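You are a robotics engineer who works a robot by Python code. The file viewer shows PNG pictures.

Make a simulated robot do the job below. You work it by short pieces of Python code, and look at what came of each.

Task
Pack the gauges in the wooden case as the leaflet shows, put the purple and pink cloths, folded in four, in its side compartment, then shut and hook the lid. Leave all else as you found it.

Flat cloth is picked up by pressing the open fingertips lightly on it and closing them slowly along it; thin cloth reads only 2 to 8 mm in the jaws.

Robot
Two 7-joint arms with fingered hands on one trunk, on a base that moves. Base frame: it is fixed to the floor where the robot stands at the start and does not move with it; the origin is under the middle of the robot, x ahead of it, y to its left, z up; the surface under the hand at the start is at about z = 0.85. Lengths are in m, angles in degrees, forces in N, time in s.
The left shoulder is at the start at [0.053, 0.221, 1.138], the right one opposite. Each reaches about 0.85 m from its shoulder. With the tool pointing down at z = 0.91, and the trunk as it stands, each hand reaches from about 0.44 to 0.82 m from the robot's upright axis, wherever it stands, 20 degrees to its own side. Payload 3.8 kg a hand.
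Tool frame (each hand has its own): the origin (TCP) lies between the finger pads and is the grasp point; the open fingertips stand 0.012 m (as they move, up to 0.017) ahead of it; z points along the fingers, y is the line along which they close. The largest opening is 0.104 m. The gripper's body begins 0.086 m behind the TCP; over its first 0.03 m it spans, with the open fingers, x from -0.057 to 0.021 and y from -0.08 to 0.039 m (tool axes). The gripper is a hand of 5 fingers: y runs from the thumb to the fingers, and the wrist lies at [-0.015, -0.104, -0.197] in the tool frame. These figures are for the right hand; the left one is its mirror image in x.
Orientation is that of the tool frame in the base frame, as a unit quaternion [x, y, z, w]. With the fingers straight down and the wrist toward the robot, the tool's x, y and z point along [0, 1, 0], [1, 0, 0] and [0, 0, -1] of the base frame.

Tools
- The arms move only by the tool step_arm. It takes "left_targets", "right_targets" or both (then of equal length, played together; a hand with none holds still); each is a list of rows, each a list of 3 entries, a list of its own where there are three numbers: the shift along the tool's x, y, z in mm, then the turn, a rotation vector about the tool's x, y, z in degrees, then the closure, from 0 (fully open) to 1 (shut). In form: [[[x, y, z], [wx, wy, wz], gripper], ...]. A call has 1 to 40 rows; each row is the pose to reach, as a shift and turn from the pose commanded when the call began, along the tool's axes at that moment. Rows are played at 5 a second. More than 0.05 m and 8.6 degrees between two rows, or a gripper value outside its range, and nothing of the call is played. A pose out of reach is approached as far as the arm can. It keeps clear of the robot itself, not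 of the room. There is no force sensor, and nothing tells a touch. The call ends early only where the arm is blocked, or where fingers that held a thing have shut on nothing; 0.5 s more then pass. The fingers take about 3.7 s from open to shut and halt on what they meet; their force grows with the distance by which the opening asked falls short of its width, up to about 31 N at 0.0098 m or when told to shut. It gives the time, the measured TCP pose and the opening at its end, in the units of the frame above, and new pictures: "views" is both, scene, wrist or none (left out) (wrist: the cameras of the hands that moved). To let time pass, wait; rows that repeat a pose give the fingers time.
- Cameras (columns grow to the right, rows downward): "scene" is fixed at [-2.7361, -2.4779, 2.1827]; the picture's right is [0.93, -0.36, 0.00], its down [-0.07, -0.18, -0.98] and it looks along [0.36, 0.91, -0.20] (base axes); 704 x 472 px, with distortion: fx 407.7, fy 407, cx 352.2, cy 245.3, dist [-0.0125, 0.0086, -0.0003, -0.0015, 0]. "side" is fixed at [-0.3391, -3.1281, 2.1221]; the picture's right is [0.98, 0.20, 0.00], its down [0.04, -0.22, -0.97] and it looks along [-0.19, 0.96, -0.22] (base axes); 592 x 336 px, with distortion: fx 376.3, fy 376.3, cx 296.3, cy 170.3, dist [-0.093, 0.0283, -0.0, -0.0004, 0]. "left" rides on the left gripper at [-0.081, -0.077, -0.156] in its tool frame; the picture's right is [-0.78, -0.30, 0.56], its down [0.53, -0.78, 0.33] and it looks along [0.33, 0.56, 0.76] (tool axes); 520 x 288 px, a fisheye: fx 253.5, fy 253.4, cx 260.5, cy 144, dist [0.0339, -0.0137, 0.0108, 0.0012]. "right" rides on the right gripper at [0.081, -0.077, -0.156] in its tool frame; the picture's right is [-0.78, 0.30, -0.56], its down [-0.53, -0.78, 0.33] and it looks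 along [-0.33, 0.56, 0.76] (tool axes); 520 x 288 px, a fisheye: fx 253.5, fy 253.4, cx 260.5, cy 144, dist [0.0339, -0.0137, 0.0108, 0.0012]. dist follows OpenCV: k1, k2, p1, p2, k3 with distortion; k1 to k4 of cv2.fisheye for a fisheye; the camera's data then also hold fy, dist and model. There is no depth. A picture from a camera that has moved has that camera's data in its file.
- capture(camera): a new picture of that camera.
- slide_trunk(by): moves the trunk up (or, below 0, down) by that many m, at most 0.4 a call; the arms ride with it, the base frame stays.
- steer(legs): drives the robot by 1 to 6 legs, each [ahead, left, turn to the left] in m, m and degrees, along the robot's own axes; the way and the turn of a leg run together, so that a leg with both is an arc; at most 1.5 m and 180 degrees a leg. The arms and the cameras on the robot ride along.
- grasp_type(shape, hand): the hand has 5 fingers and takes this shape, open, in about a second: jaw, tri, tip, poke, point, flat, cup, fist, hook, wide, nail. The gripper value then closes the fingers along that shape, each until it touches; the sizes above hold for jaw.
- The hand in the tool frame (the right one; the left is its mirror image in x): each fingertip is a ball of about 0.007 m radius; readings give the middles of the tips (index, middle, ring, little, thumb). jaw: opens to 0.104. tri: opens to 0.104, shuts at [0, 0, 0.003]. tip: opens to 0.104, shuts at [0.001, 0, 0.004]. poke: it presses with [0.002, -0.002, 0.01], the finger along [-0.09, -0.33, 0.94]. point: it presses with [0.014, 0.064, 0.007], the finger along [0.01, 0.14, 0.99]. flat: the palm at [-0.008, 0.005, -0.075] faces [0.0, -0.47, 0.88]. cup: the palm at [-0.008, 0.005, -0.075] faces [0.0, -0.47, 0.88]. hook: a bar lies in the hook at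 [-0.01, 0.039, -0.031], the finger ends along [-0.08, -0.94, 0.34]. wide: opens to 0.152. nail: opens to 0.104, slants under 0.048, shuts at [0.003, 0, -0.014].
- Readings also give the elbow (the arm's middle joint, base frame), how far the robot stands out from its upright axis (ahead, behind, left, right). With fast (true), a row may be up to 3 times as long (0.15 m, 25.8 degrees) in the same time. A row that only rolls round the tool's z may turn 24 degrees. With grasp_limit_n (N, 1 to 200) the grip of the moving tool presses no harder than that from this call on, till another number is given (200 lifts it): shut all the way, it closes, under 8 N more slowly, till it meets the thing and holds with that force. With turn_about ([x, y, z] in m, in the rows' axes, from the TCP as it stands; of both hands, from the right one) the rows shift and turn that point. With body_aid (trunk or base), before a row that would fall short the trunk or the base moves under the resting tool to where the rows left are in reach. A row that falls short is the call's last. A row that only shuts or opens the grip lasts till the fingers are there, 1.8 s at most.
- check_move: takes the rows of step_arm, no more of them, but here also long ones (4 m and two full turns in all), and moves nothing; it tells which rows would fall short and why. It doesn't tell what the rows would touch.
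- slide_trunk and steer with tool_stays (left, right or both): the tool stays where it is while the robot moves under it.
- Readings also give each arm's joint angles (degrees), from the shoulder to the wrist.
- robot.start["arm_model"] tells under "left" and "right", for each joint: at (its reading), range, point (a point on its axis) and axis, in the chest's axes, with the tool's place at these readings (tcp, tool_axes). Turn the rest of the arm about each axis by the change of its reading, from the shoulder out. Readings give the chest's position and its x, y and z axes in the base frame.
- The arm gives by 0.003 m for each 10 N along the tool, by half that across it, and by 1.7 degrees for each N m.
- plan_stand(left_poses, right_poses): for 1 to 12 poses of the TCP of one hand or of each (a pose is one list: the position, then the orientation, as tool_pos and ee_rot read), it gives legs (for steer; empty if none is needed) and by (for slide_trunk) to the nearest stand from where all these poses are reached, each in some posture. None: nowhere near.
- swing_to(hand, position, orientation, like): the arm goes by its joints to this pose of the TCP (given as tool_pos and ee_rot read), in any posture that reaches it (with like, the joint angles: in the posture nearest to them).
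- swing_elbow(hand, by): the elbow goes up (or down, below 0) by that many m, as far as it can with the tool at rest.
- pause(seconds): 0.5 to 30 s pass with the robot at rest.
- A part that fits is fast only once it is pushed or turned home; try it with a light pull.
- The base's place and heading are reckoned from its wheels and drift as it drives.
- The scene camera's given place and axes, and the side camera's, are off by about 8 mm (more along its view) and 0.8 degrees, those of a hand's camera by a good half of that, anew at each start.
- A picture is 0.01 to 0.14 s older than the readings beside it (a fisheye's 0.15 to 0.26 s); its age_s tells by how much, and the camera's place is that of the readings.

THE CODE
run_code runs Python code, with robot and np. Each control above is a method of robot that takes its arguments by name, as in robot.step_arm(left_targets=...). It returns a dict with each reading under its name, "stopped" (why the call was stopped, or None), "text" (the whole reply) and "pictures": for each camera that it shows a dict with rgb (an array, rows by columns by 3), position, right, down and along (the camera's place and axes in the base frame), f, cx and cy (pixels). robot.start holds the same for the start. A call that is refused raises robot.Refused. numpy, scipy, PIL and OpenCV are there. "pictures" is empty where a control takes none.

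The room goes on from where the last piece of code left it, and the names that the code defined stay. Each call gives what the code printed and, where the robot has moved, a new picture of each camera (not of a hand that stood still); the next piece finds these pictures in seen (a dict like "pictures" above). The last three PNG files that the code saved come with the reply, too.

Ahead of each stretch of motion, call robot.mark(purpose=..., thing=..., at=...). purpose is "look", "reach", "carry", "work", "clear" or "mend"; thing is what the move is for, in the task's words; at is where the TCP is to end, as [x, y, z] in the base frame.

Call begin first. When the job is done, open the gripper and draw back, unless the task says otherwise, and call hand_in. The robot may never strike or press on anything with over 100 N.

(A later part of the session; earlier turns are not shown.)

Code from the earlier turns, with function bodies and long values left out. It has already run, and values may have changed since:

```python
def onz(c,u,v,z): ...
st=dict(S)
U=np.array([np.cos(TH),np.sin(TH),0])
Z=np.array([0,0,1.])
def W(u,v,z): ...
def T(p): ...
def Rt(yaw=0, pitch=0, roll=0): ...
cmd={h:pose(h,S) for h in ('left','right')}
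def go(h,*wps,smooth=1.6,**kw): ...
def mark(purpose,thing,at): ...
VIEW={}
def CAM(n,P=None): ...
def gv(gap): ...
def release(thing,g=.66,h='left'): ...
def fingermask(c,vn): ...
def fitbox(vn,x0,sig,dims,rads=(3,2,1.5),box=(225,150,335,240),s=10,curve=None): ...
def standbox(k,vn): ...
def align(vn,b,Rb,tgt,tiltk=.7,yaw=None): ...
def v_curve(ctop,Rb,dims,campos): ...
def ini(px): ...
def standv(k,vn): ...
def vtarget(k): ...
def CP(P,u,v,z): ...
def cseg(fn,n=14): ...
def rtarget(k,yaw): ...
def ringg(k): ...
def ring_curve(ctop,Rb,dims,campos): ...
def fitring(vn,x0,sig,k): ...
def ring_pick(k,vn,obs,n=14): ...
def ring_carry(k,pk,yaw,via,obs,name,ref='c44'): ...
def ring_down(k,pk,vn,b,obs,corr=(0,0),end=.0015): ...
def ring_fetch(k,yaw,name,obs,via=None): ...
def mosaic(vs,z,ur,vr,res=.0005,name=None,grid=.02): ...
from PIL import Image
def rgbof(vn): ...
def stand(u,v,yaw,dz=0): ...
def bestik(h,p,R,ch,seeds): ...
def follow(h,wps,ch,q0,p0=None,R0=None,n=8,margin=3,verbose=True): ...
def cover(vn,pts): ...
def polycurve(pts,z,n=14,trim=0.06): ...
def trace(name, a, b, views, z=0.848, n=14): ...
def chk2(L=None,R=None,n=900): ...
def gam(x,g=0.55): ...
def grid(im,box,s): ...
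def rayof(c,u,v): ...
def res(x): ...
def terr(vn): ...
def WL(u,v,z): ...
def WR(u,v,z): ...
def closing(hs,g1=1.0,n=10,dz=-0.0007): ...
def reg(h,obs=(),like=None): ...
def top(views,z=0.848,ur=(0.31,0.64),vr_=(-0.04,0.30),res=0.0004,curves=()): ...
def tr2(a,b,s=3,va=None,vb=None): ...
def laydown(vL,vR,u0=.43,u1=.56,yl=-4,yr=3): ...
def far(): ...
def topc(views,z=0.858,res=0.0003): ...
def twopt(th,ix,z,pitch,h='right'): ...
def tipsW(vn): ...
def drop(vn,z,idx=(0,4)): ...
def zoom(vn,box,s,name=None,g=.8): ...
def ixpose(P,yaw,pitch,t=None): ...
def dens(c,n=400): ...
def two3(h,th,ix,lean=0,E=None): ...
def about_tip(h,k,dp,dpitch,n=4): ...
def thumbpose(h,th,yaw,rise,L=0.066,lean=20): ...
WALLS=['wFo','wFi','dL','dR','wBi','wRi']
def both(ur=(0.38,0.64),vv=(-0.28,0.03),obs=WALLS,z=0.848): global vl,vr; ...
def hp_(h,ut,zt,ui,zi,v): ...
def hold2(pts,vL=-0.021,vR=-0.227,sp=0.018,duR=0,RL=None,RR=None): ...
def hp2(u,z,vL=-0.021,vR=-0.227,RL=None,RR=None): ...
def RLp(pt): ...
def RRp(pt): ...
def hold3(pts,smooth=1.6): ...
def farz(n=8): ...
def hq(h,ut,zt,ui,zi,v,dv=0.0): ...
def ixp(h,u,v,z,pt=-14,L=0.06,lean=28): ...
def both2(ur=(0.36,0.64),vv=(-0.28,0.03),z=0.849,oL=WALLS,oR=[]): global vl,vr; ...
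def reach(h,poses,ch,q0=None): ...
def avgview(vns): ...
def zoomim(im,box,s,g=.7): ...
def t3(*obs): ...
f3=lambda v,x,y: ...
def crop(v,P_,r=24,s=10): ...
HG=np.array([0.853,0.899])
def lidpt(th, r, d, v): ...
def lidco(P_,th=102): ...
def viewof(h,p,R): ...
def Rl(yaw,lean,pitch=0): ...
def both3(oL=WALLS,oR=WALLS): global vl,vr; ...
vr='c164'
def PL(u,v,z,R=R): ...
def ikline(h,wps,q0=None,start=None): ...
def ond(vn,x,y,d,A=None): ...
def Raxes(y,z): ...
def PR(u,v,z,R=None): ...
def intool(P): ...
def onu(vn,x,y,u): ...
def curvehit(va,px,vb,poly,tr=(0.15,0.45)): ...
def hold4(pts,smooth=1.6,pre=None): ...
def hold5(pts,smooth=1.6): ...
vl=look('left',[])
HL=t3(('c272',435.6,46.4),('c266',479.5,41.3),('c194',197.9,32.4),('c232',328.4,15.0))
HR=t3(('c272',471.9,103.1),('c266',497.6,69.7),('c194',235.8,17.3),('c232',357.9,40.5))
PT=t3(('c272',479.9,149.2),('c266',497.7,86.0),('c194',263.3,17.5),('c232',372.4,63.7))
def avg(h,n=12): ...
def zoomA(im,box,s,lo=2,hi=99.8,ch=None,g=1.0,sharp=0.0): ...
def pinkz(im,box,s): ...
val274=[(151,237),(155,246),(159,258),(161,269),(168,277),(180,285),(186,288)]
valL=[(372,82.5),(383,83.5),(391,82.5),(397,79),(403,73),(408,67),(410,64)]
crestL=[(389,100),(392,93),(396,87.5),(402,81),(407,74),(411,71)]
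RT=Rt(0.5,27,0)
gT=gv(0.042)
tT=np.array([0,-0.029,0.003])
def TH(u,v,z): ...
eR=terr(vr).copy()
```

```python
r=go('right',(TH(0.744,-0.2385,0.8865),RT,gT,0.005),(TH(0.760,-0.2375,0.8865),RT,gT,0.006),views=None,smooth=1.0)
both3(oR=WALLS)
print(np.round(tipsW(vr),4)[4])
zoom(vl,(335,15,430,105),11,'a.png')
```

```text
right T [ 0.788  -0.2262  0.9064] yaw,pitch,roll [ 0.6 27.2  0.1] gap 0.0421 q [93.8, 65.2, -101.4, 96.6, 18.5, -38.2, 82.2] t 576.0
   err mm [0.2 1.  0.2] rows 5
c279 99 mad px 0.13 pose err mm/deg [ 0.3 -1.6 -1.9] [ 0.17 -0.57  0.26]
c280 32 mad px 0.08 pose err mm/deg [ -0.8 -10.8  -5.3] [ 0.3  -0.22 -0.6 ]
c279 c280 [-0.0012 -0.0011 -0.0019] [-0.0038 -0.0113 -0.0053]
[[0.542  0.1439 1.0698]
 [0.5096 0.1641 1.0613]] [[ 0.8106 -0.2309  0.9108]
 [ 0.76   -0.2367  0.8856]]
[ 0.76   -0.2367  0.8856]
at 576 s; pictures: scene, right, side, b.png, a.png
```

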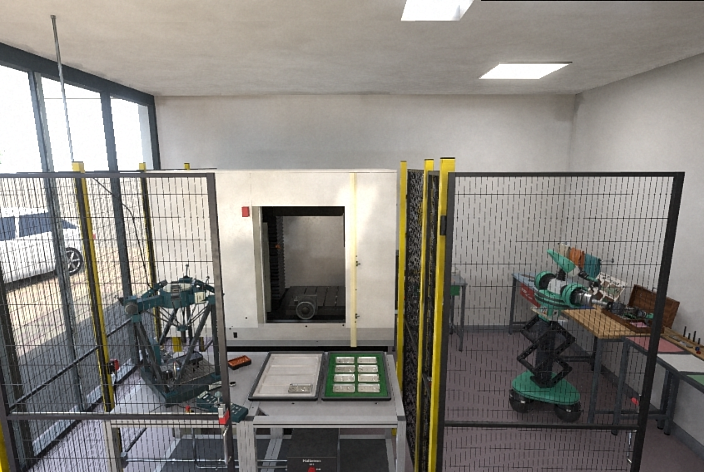

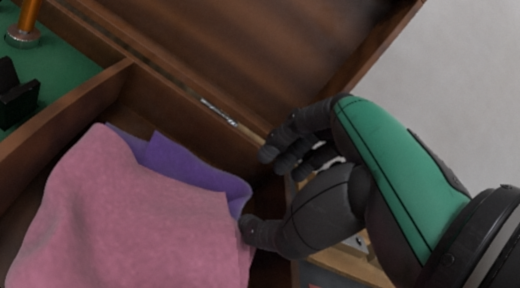

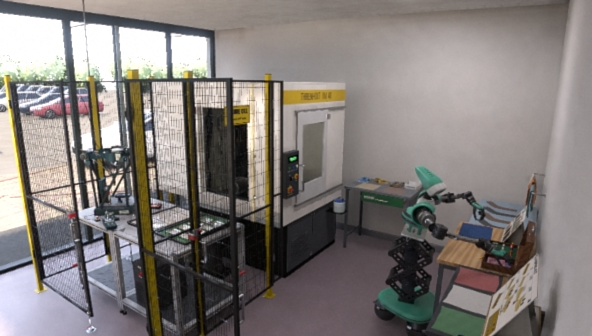

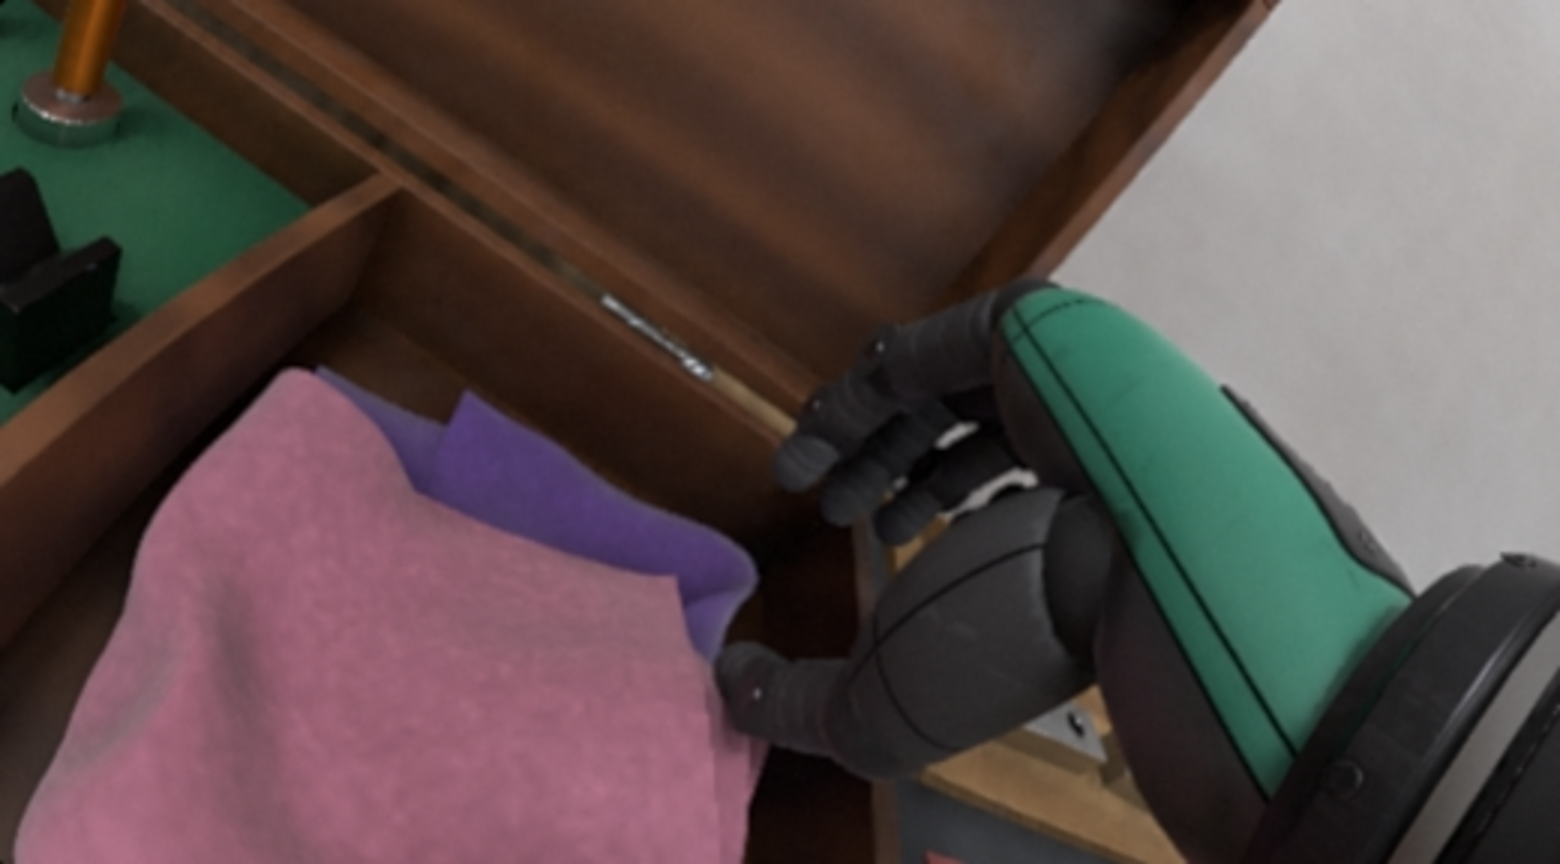

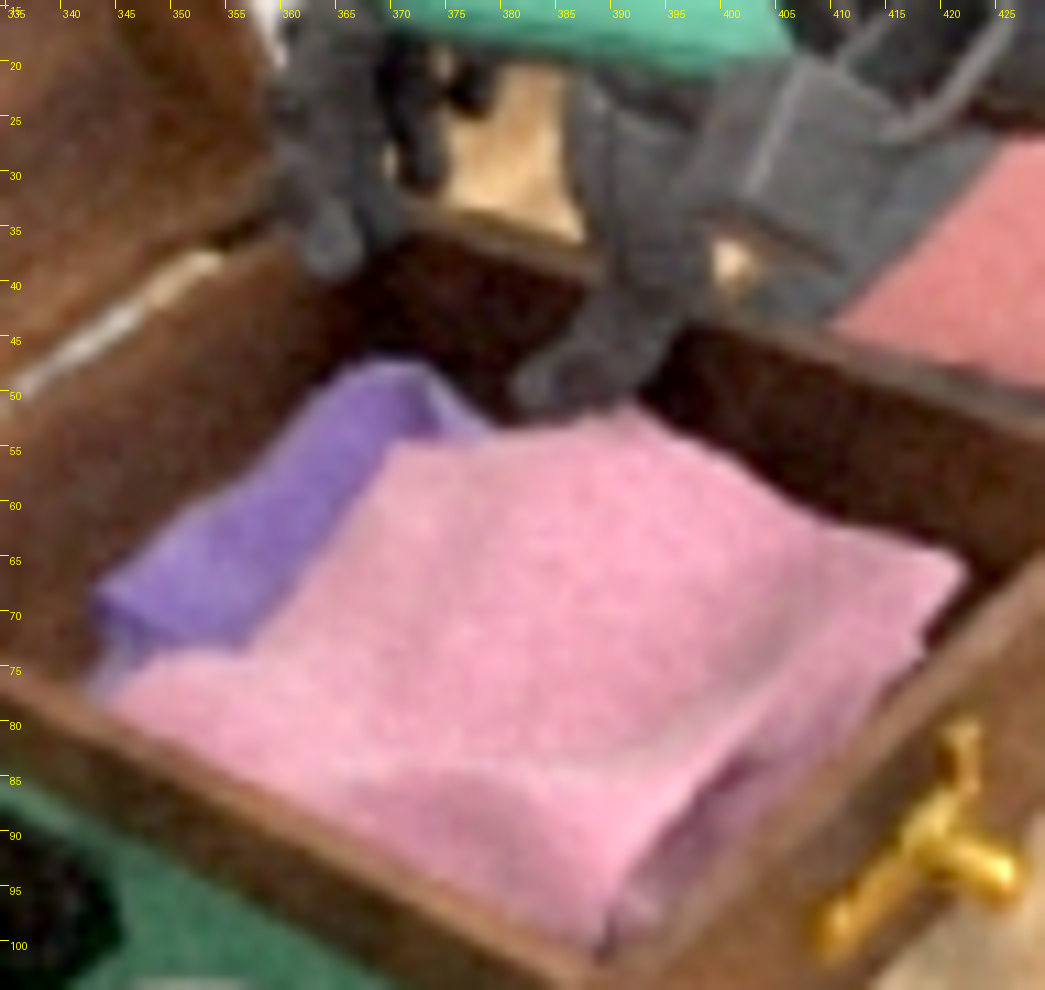

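```python
RF=Rt(0.5,-22,0);gF=gv(0.056);tF=np.array([-0.0104,0.0352,0.0033])
eR=np.array([-0.003,-0.008,-0.0055])
def MF(u,v,z): return W(*(np.array([u,v,z])-eR))-RF@tF   # middle fingertip
p,Rc=cmd['right']
wp=[(p+Z*0.02-U*0.004,Rc,gT,0.015),(W(0.70,-0.205,0.95),Rt(0.5,-8,0),gF,0.03),(MF(0.692,-0.205,0.905),RF,gF,0.02)]
chk2(R=[w[:2] for w in wp]+[(MF(0.69,-0.205,0.887),RF),(MF(0.655,-0.205,0.887),RF)])
mark('work','pink cloth top layer',MF(0.69,-0.205,0.887))
r=go('right',*wp,views=None,smooth=2)
both3(oR=WALLS)
print(np.round(tipsW(vr),4))
zoom(vl,(335,15,440,115),10,'a.png')
```

```text
every row is in reach
--
right T [ 0.6635 -0.187   0.9273] yaw,pitch,roll [  0.4 -22.1  -0.1] gap 0.0556 q [109.3, 56.6, -103.2, 90.7, 85.9, -74.8, 42.4] t 578.7
   err mm [-0.  -0.1  0.6] rows 11
c281 95 mad px 0.16 pose err mm/deg [ 0.4 -1.7 -1.9] [ 0.2  -0.56  0.24]
c282 56 mad px 0.11 pose err mm/deg [ 0.4 -9.1 -5.7] [ 0.38 -0.2  -0.8 ]
c281 c282 [-0.001  -0.0012 -0.0019] [-0.0024 -0.0091 -0.0057]
[[0.542  0.1437 1.0698]
 [0.5096 0.1639 1.0613]] [[ 0.6922 -0.1904  0.9043]
 [ 0.6271 -0.195   0.9318]]
[[ 0.6922 -0.1904  0.9043]
 [ 0.6929 -0.2071  0.9049]
 [ 0.694  -0.2245  0.9077]
 [ 0.7007 -0.2387  0.9183]
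 [ 0.6271 -0.195   0.9318]]
at 579 s; pictures: scene, right, side, b.png, a.png
```

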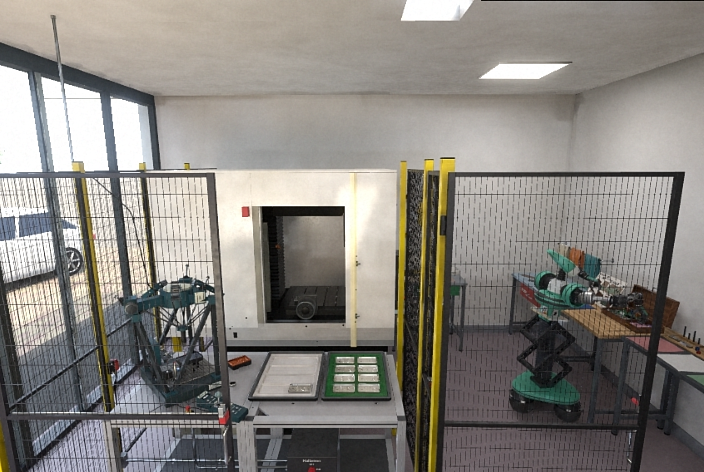

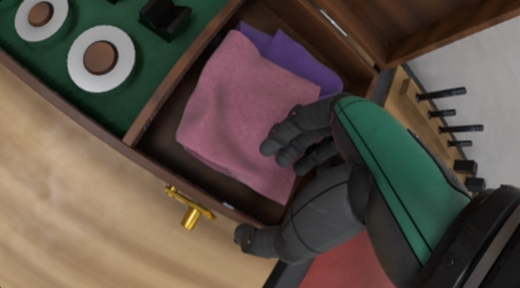

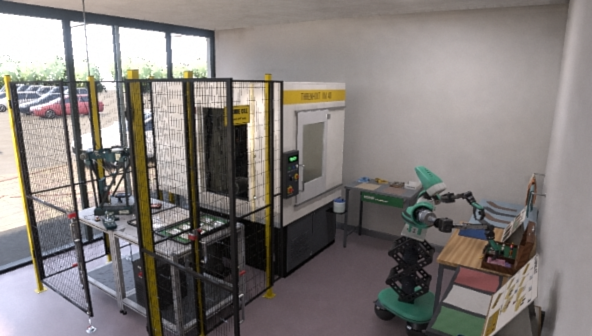

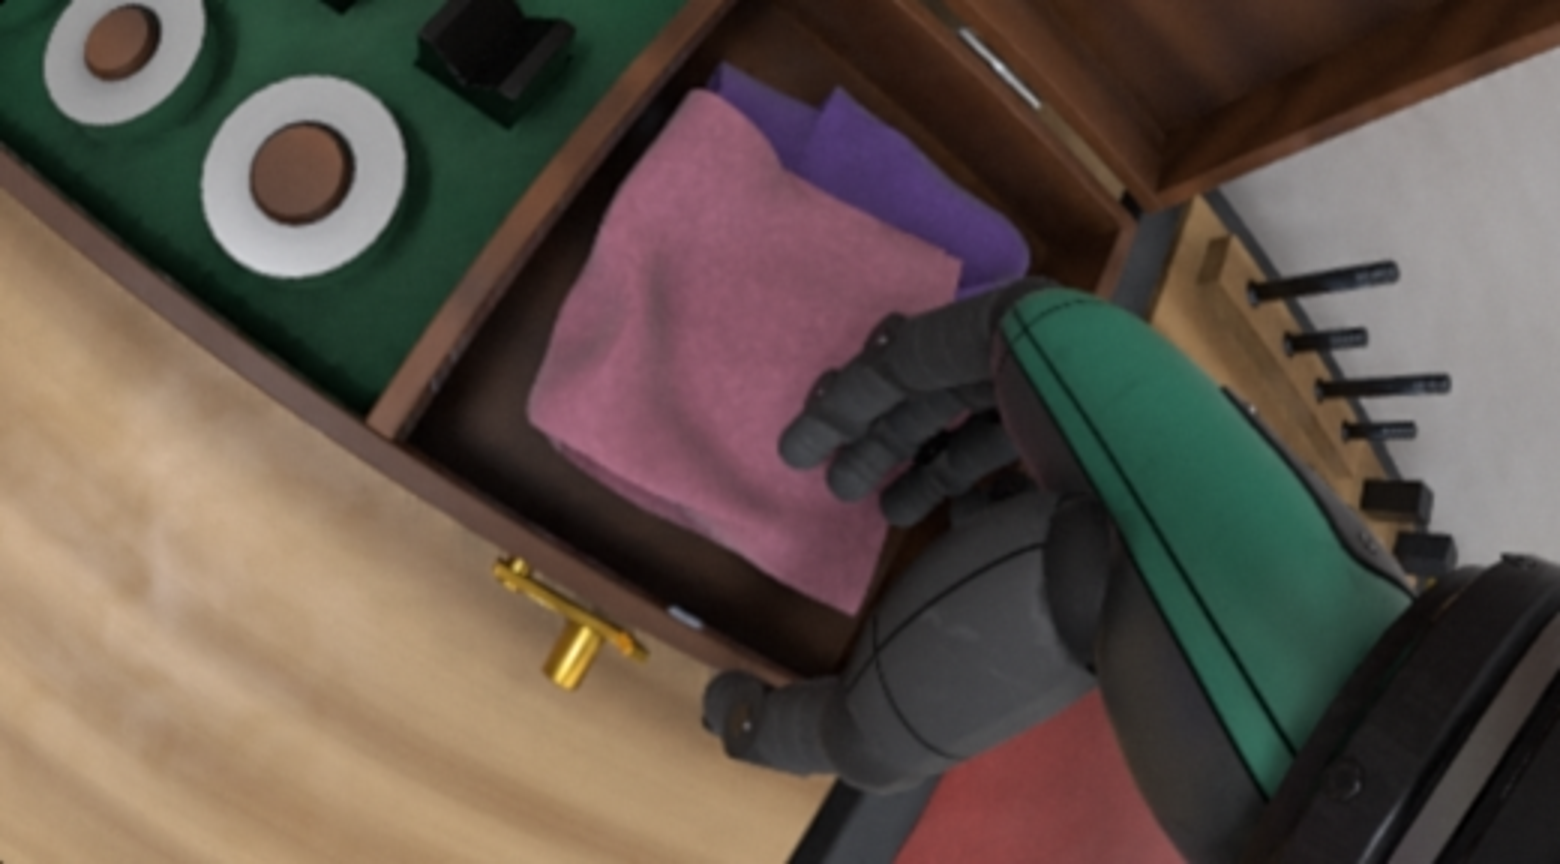

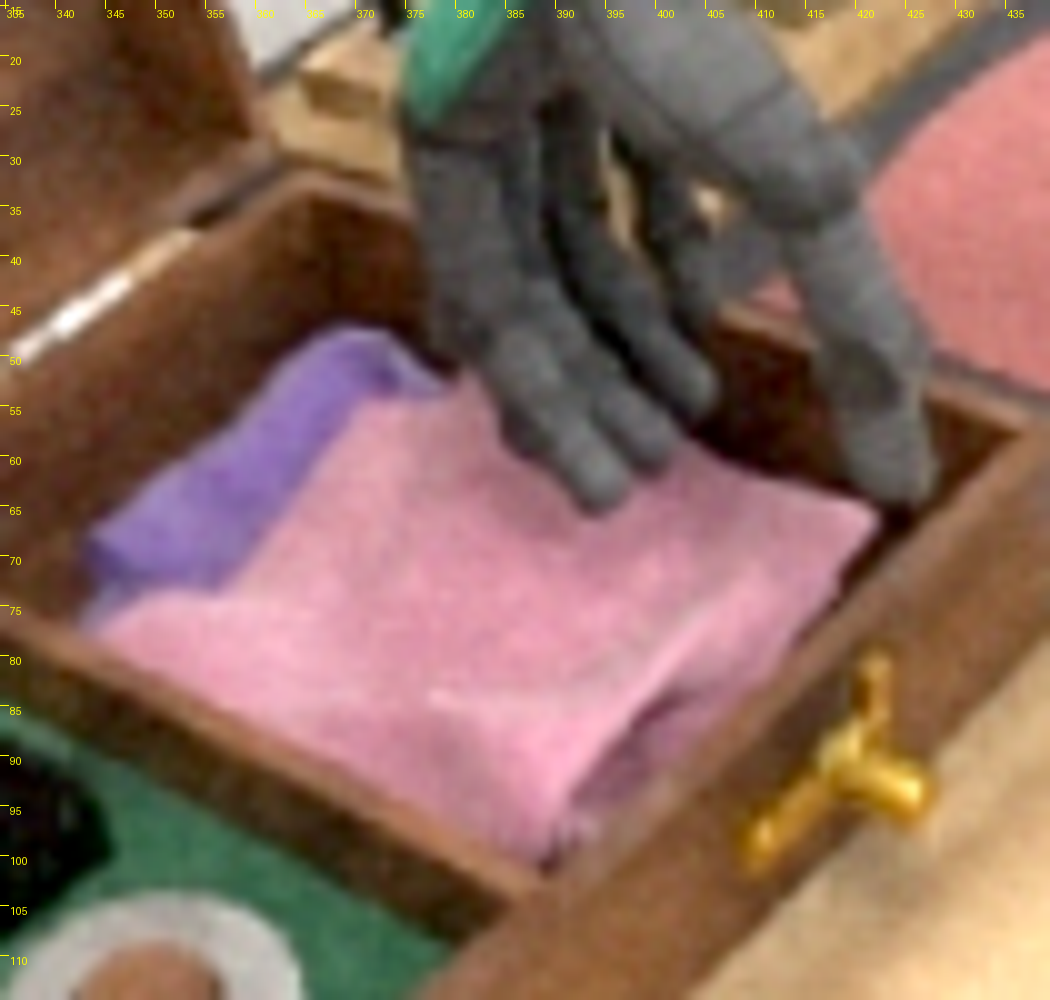

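```python
import inspect
Image.fromarray(VIEW[vl]['rgb']).resize((1560,864),Image.BICUBIC).save('a.png')
Image.fromarray(VIEW[vr]['rgb']).resize((1560,864),Image.BICUBIC).save('b.png')
print(HG, HL, HR, PT)
print(st.keys())
```

```text
[0.853 0.899] (array([0.9208, 0.0038, 1.1428]), np.float64(1.2)) (array([ 0.9202, -0.0849,  1.1438]), np.float64(1.4)) (array([ 0.899 , -0.1398,  1.1293]), np.float64(1.4))
dict_keys(['stopped', 'text', 't', 'left_tool_pos', 'left_ee_rot', 'left_finger_gap', 'left_shape', 'left_fingertips', 'left_joint angles', 'left_elbow', 'right_tool_pos', 'right_ee_rot', 'right_finger_gap', 'right_shape', 'right_fingertips', 'right_joint angles', 'right_elbow', 'trunk travel left (down, up)', 'robot x, y, heading', 'stands out', 'chest position', 'chest axes', 'pictures', 'arm_model', "left joints allow a turn about the tool's z of", 'taken', "right joints allow a turn about the tool's z of", 'stopped in row 2 (right hand)', 'stopped in row 4 (right hand)', 'stopped in row 21 (left hand)'])
at 579 s; pictures: a.png, b.png
```

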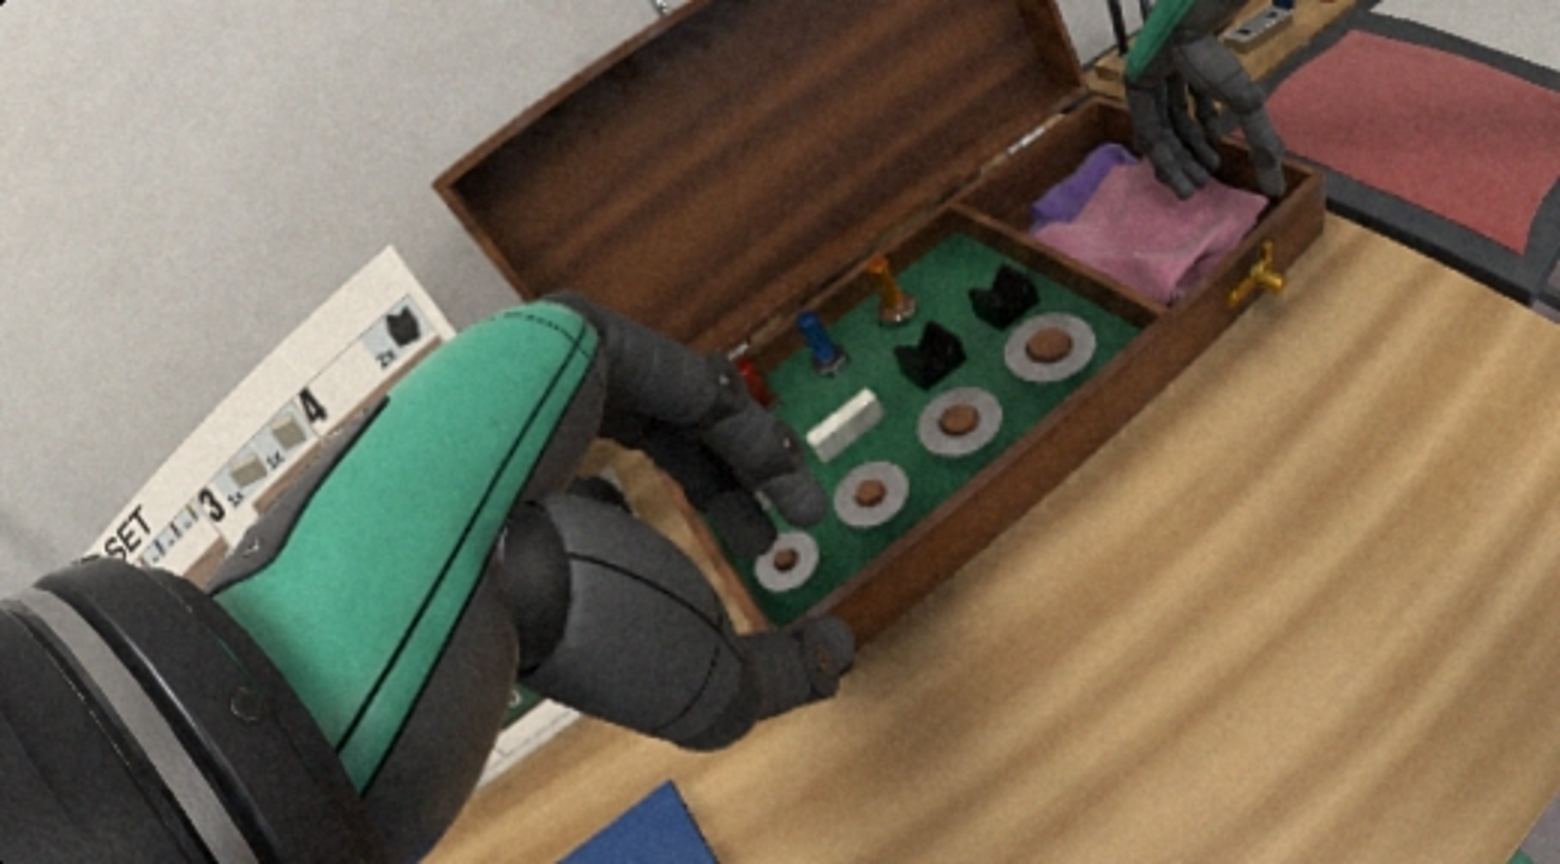

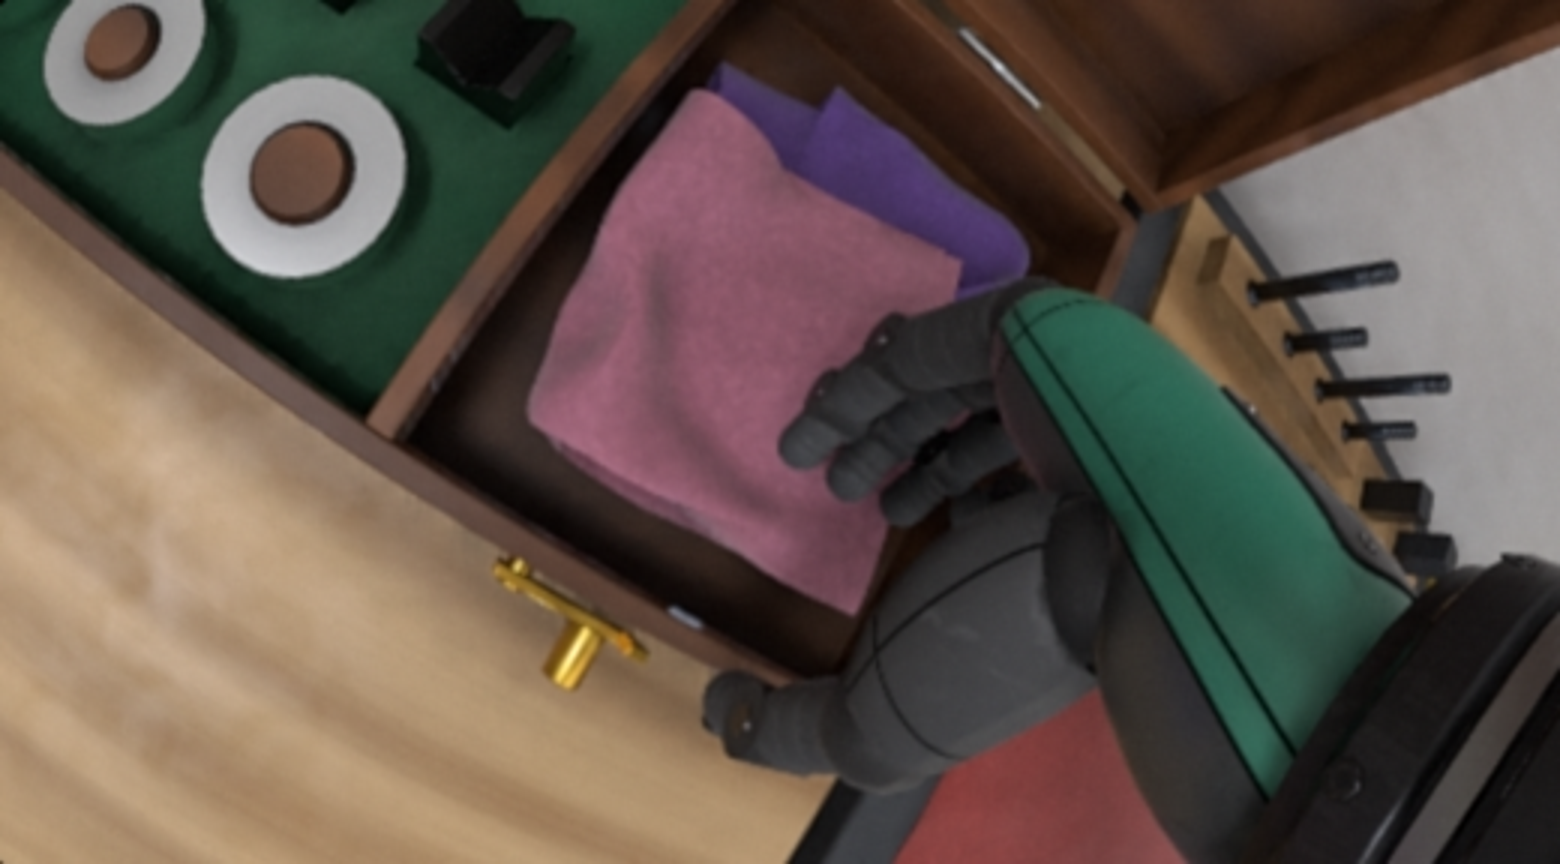

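```python
print(tipsW(vr))
p1=MF(0.69,-0.205,0.887);p2=MF(0.672,-0.205,0.887)
mark('work','pink cloth',p2)
r=go('right',(p1,RF,None,0.012),(p2,RF,None,0.008),smooth=1.0,views=None,contact=True)
both3()
```

```text
[[ 0.6922 -0.1904  0.9043]
 [ 0.6929 -0.2071  0.9049]
 [ 0.694  -0.2245  0.9077]
 [ 0.7007 -0.2387  0.9183]
 [ 0.6271 -0.195   0.9318]]
right T [ 0.6439 -0.1873  0.9087] yaw,pitch,roll [  0.4 -21.9  -0.1] gap 0.0556 q [107.8, 59.8, -103.6, 96.3, 83.3, -73.3, 45.4] t 579.9
   err mm [ 0.4 -0.4 -0. ] rows 5
c283 94 mad px 0.17 pose err mm/deg [ 0.4 -1.6 -1.8] [ 0.14 -0.54  0.22]
c284 52 mad px 0.16 pose err mm/deg [ 1.7 -8.2 -6.8] [ 0.4  -0.17 -0.88]
c283 c284 [-0.001  -0.0011 -0.0018] [-0.0011 -0.0082 -0.0068]
[[0.542  0.1439 1.0698]
 [0.5096 0.1641 1.0613]] [[ 0.674  -0.1899  0.8846]
 [ 0.6088 -0.1944  0.912 ]]
at 580 s; pictures: scene, right, side, a.png, b.png
```

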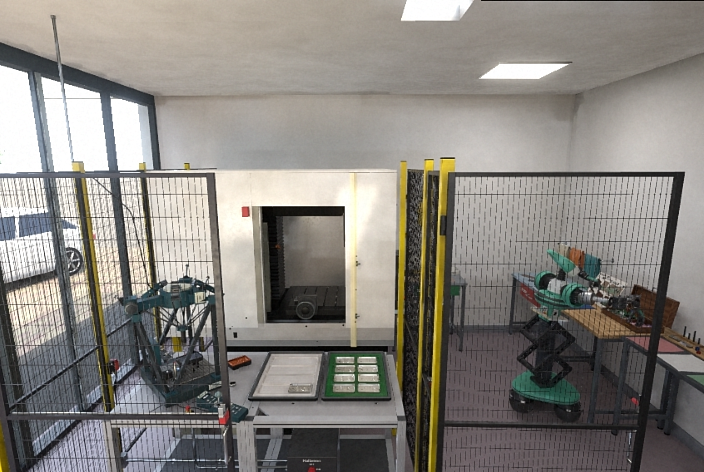

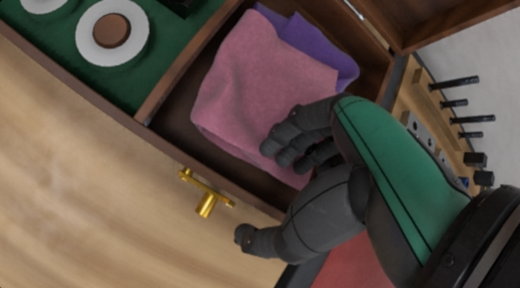

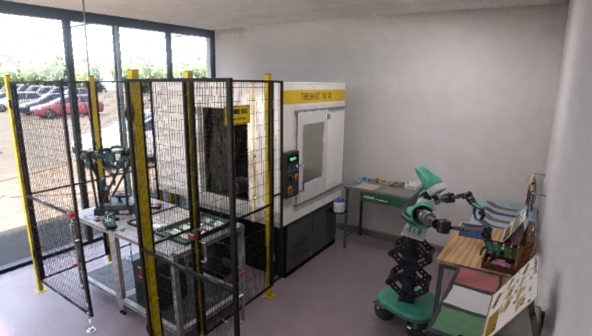

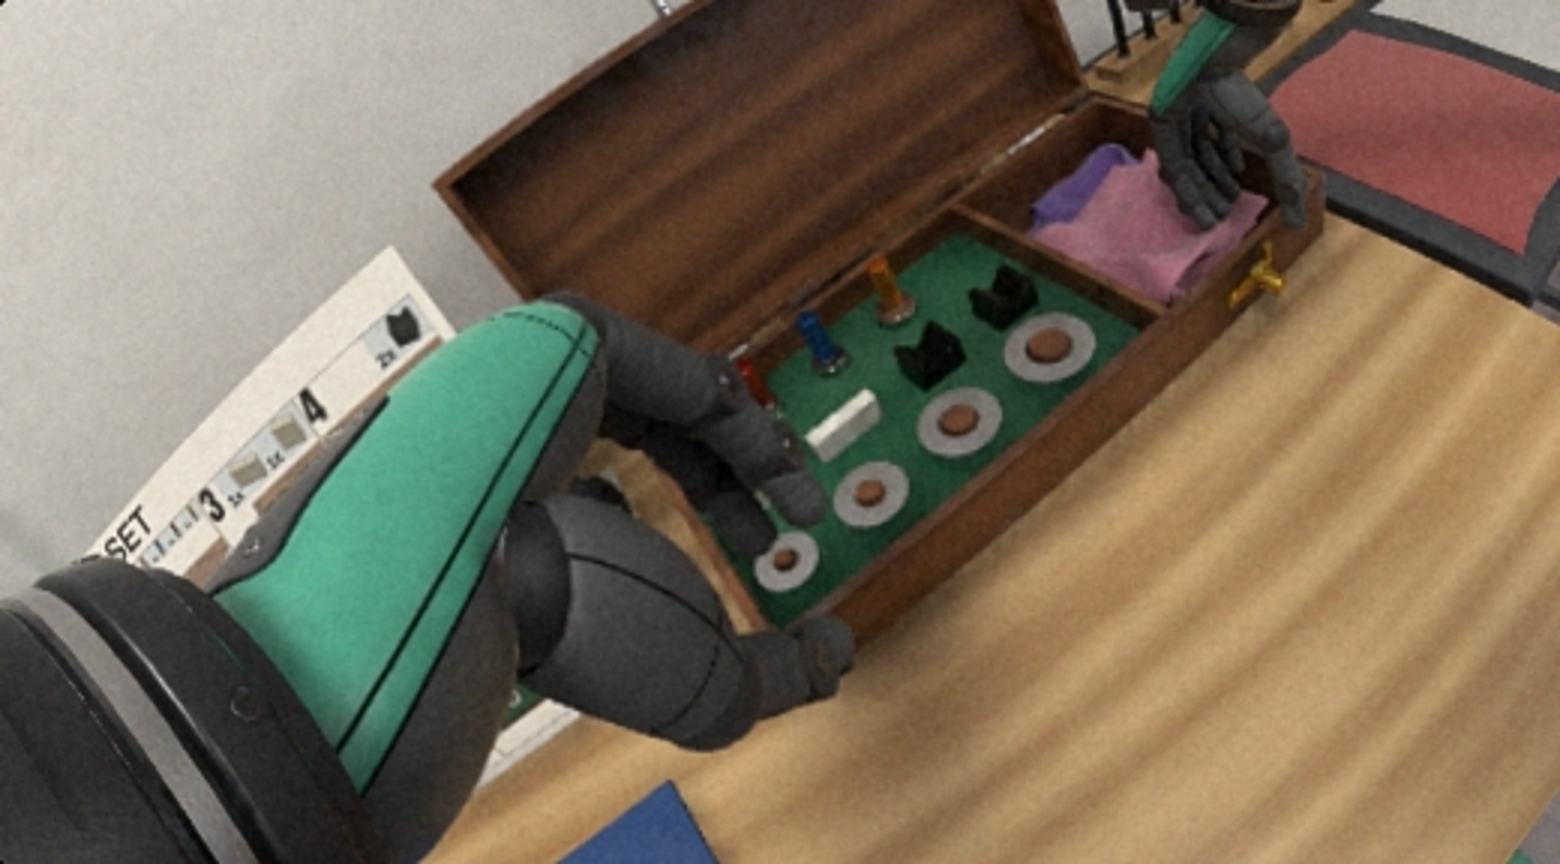

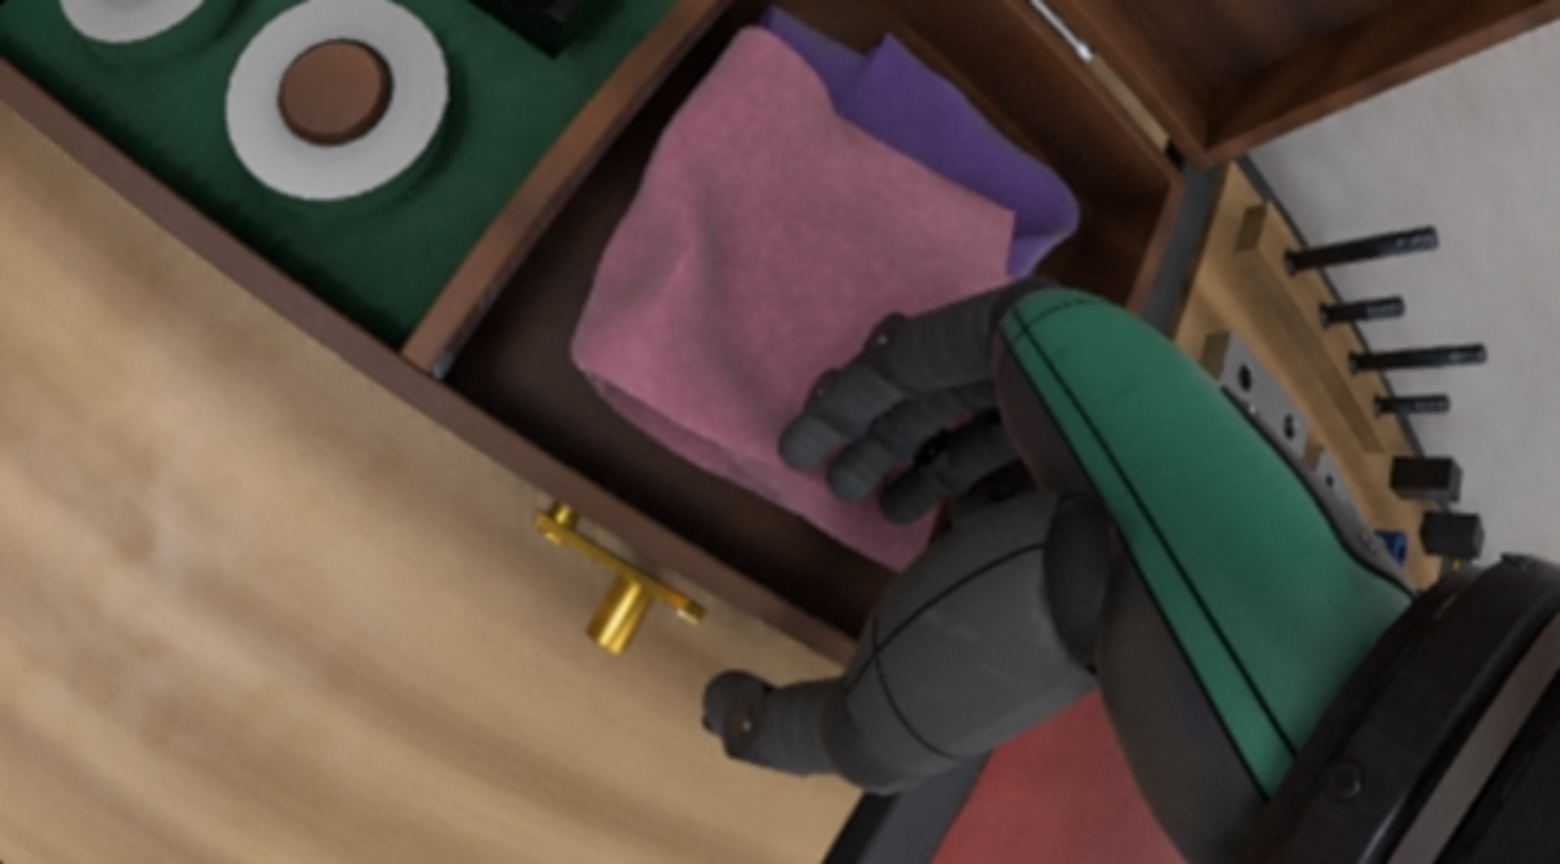

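```python
A=zoom('c281',(335,35,440,115),9);B=zoom(vl,(335,35,440,115),9)
I=Image.new('RGB',(A.width*2,A.height));I.paste(A,(0,0));I.paste(B,(A.width,0));I.save('a.png')
print(tipsW(vr))
```

```text
[[ 0.674  -0.1899  0.8846]
 [ 0.6747 -0.2065  0.8852]
 [ 0.6758 -0.224   0.8881]
 [ 0.6824 -0.2382  0.8986]
 [ 0.6088 -0.1944  0.912 ]]
at 580 s; pictures: a.png
```

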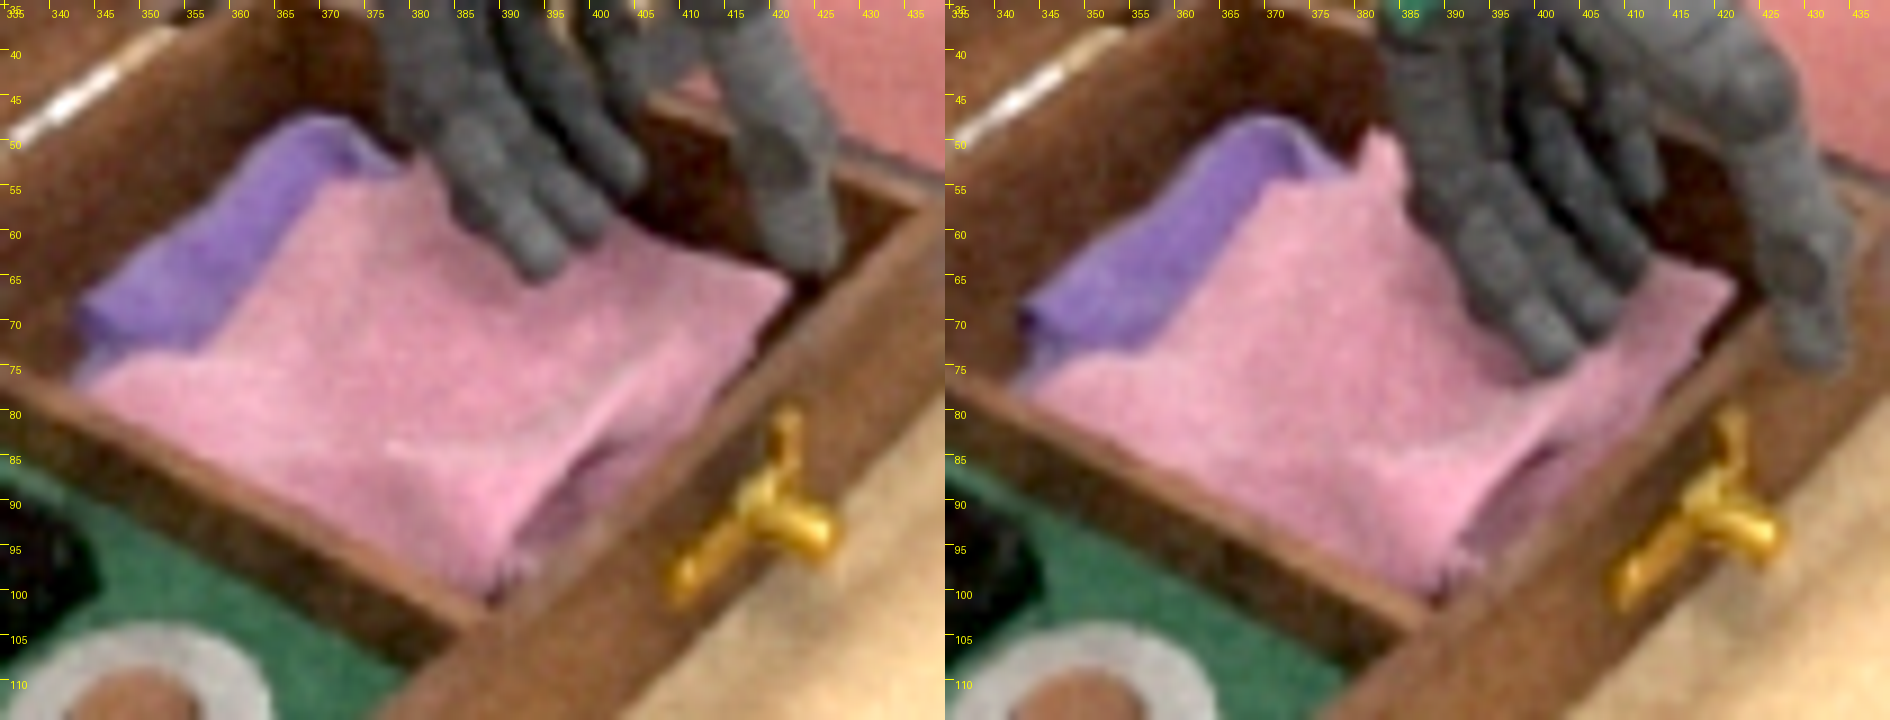

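```python
p1=MF(0.668,-0.205,0.883);p2=MF(0.650,-0.205,0.882)
mark('work','pink cloth',p2)
r=go('right',(p1,RF,None,0.008),(p2,RF,None,0.008),smooth=1.0,views=None,contact=True)
vo=vl
both3()
A=zoom(vo,(335,35,440,115),9);B=zoom(vl,(335,35,440,115),9)
I=Image.new('RGB',(A.width*2,A.height));I.paste(A,(0,0));I.paste(B,(A.width,0));I.save('a.png')
```

```text
right T [ 0.6213 -0.1875  0.9034] yaw,pitch,roll [  0.4 -21.9  -0.1] gap 0.0556 q [107.5, 63.2, -103.6, 102.2, 81.6, -73.6, 48.2] t 581.0
   err mm [-0.2 -0.6 -0.3] rows 4
c285 99 mad px 0.15 pose err mm/deg [ 0.4 -1.4 -1.8] [ 0.13 -0.53  0.2 ]
c286 44 mad px 0.18 pose err mm/deg [ 2.1 -8.  -6.5] [ 0.37 -0.24 -0.94]
c285 c286 [-0.0011 -0.0009 -0.0018] [-0.0007 -0.0078 -0.0065]
[[0.542  0.1441 1.0698]
 [0.5096 0.1643 1.0614]] [[ 0.6517 -0.1898  0.8797]
 [ 0.5866 -0.1943  0.907 ]]
at 581 s; pictures: scene, right, side, b.png, a.png
```

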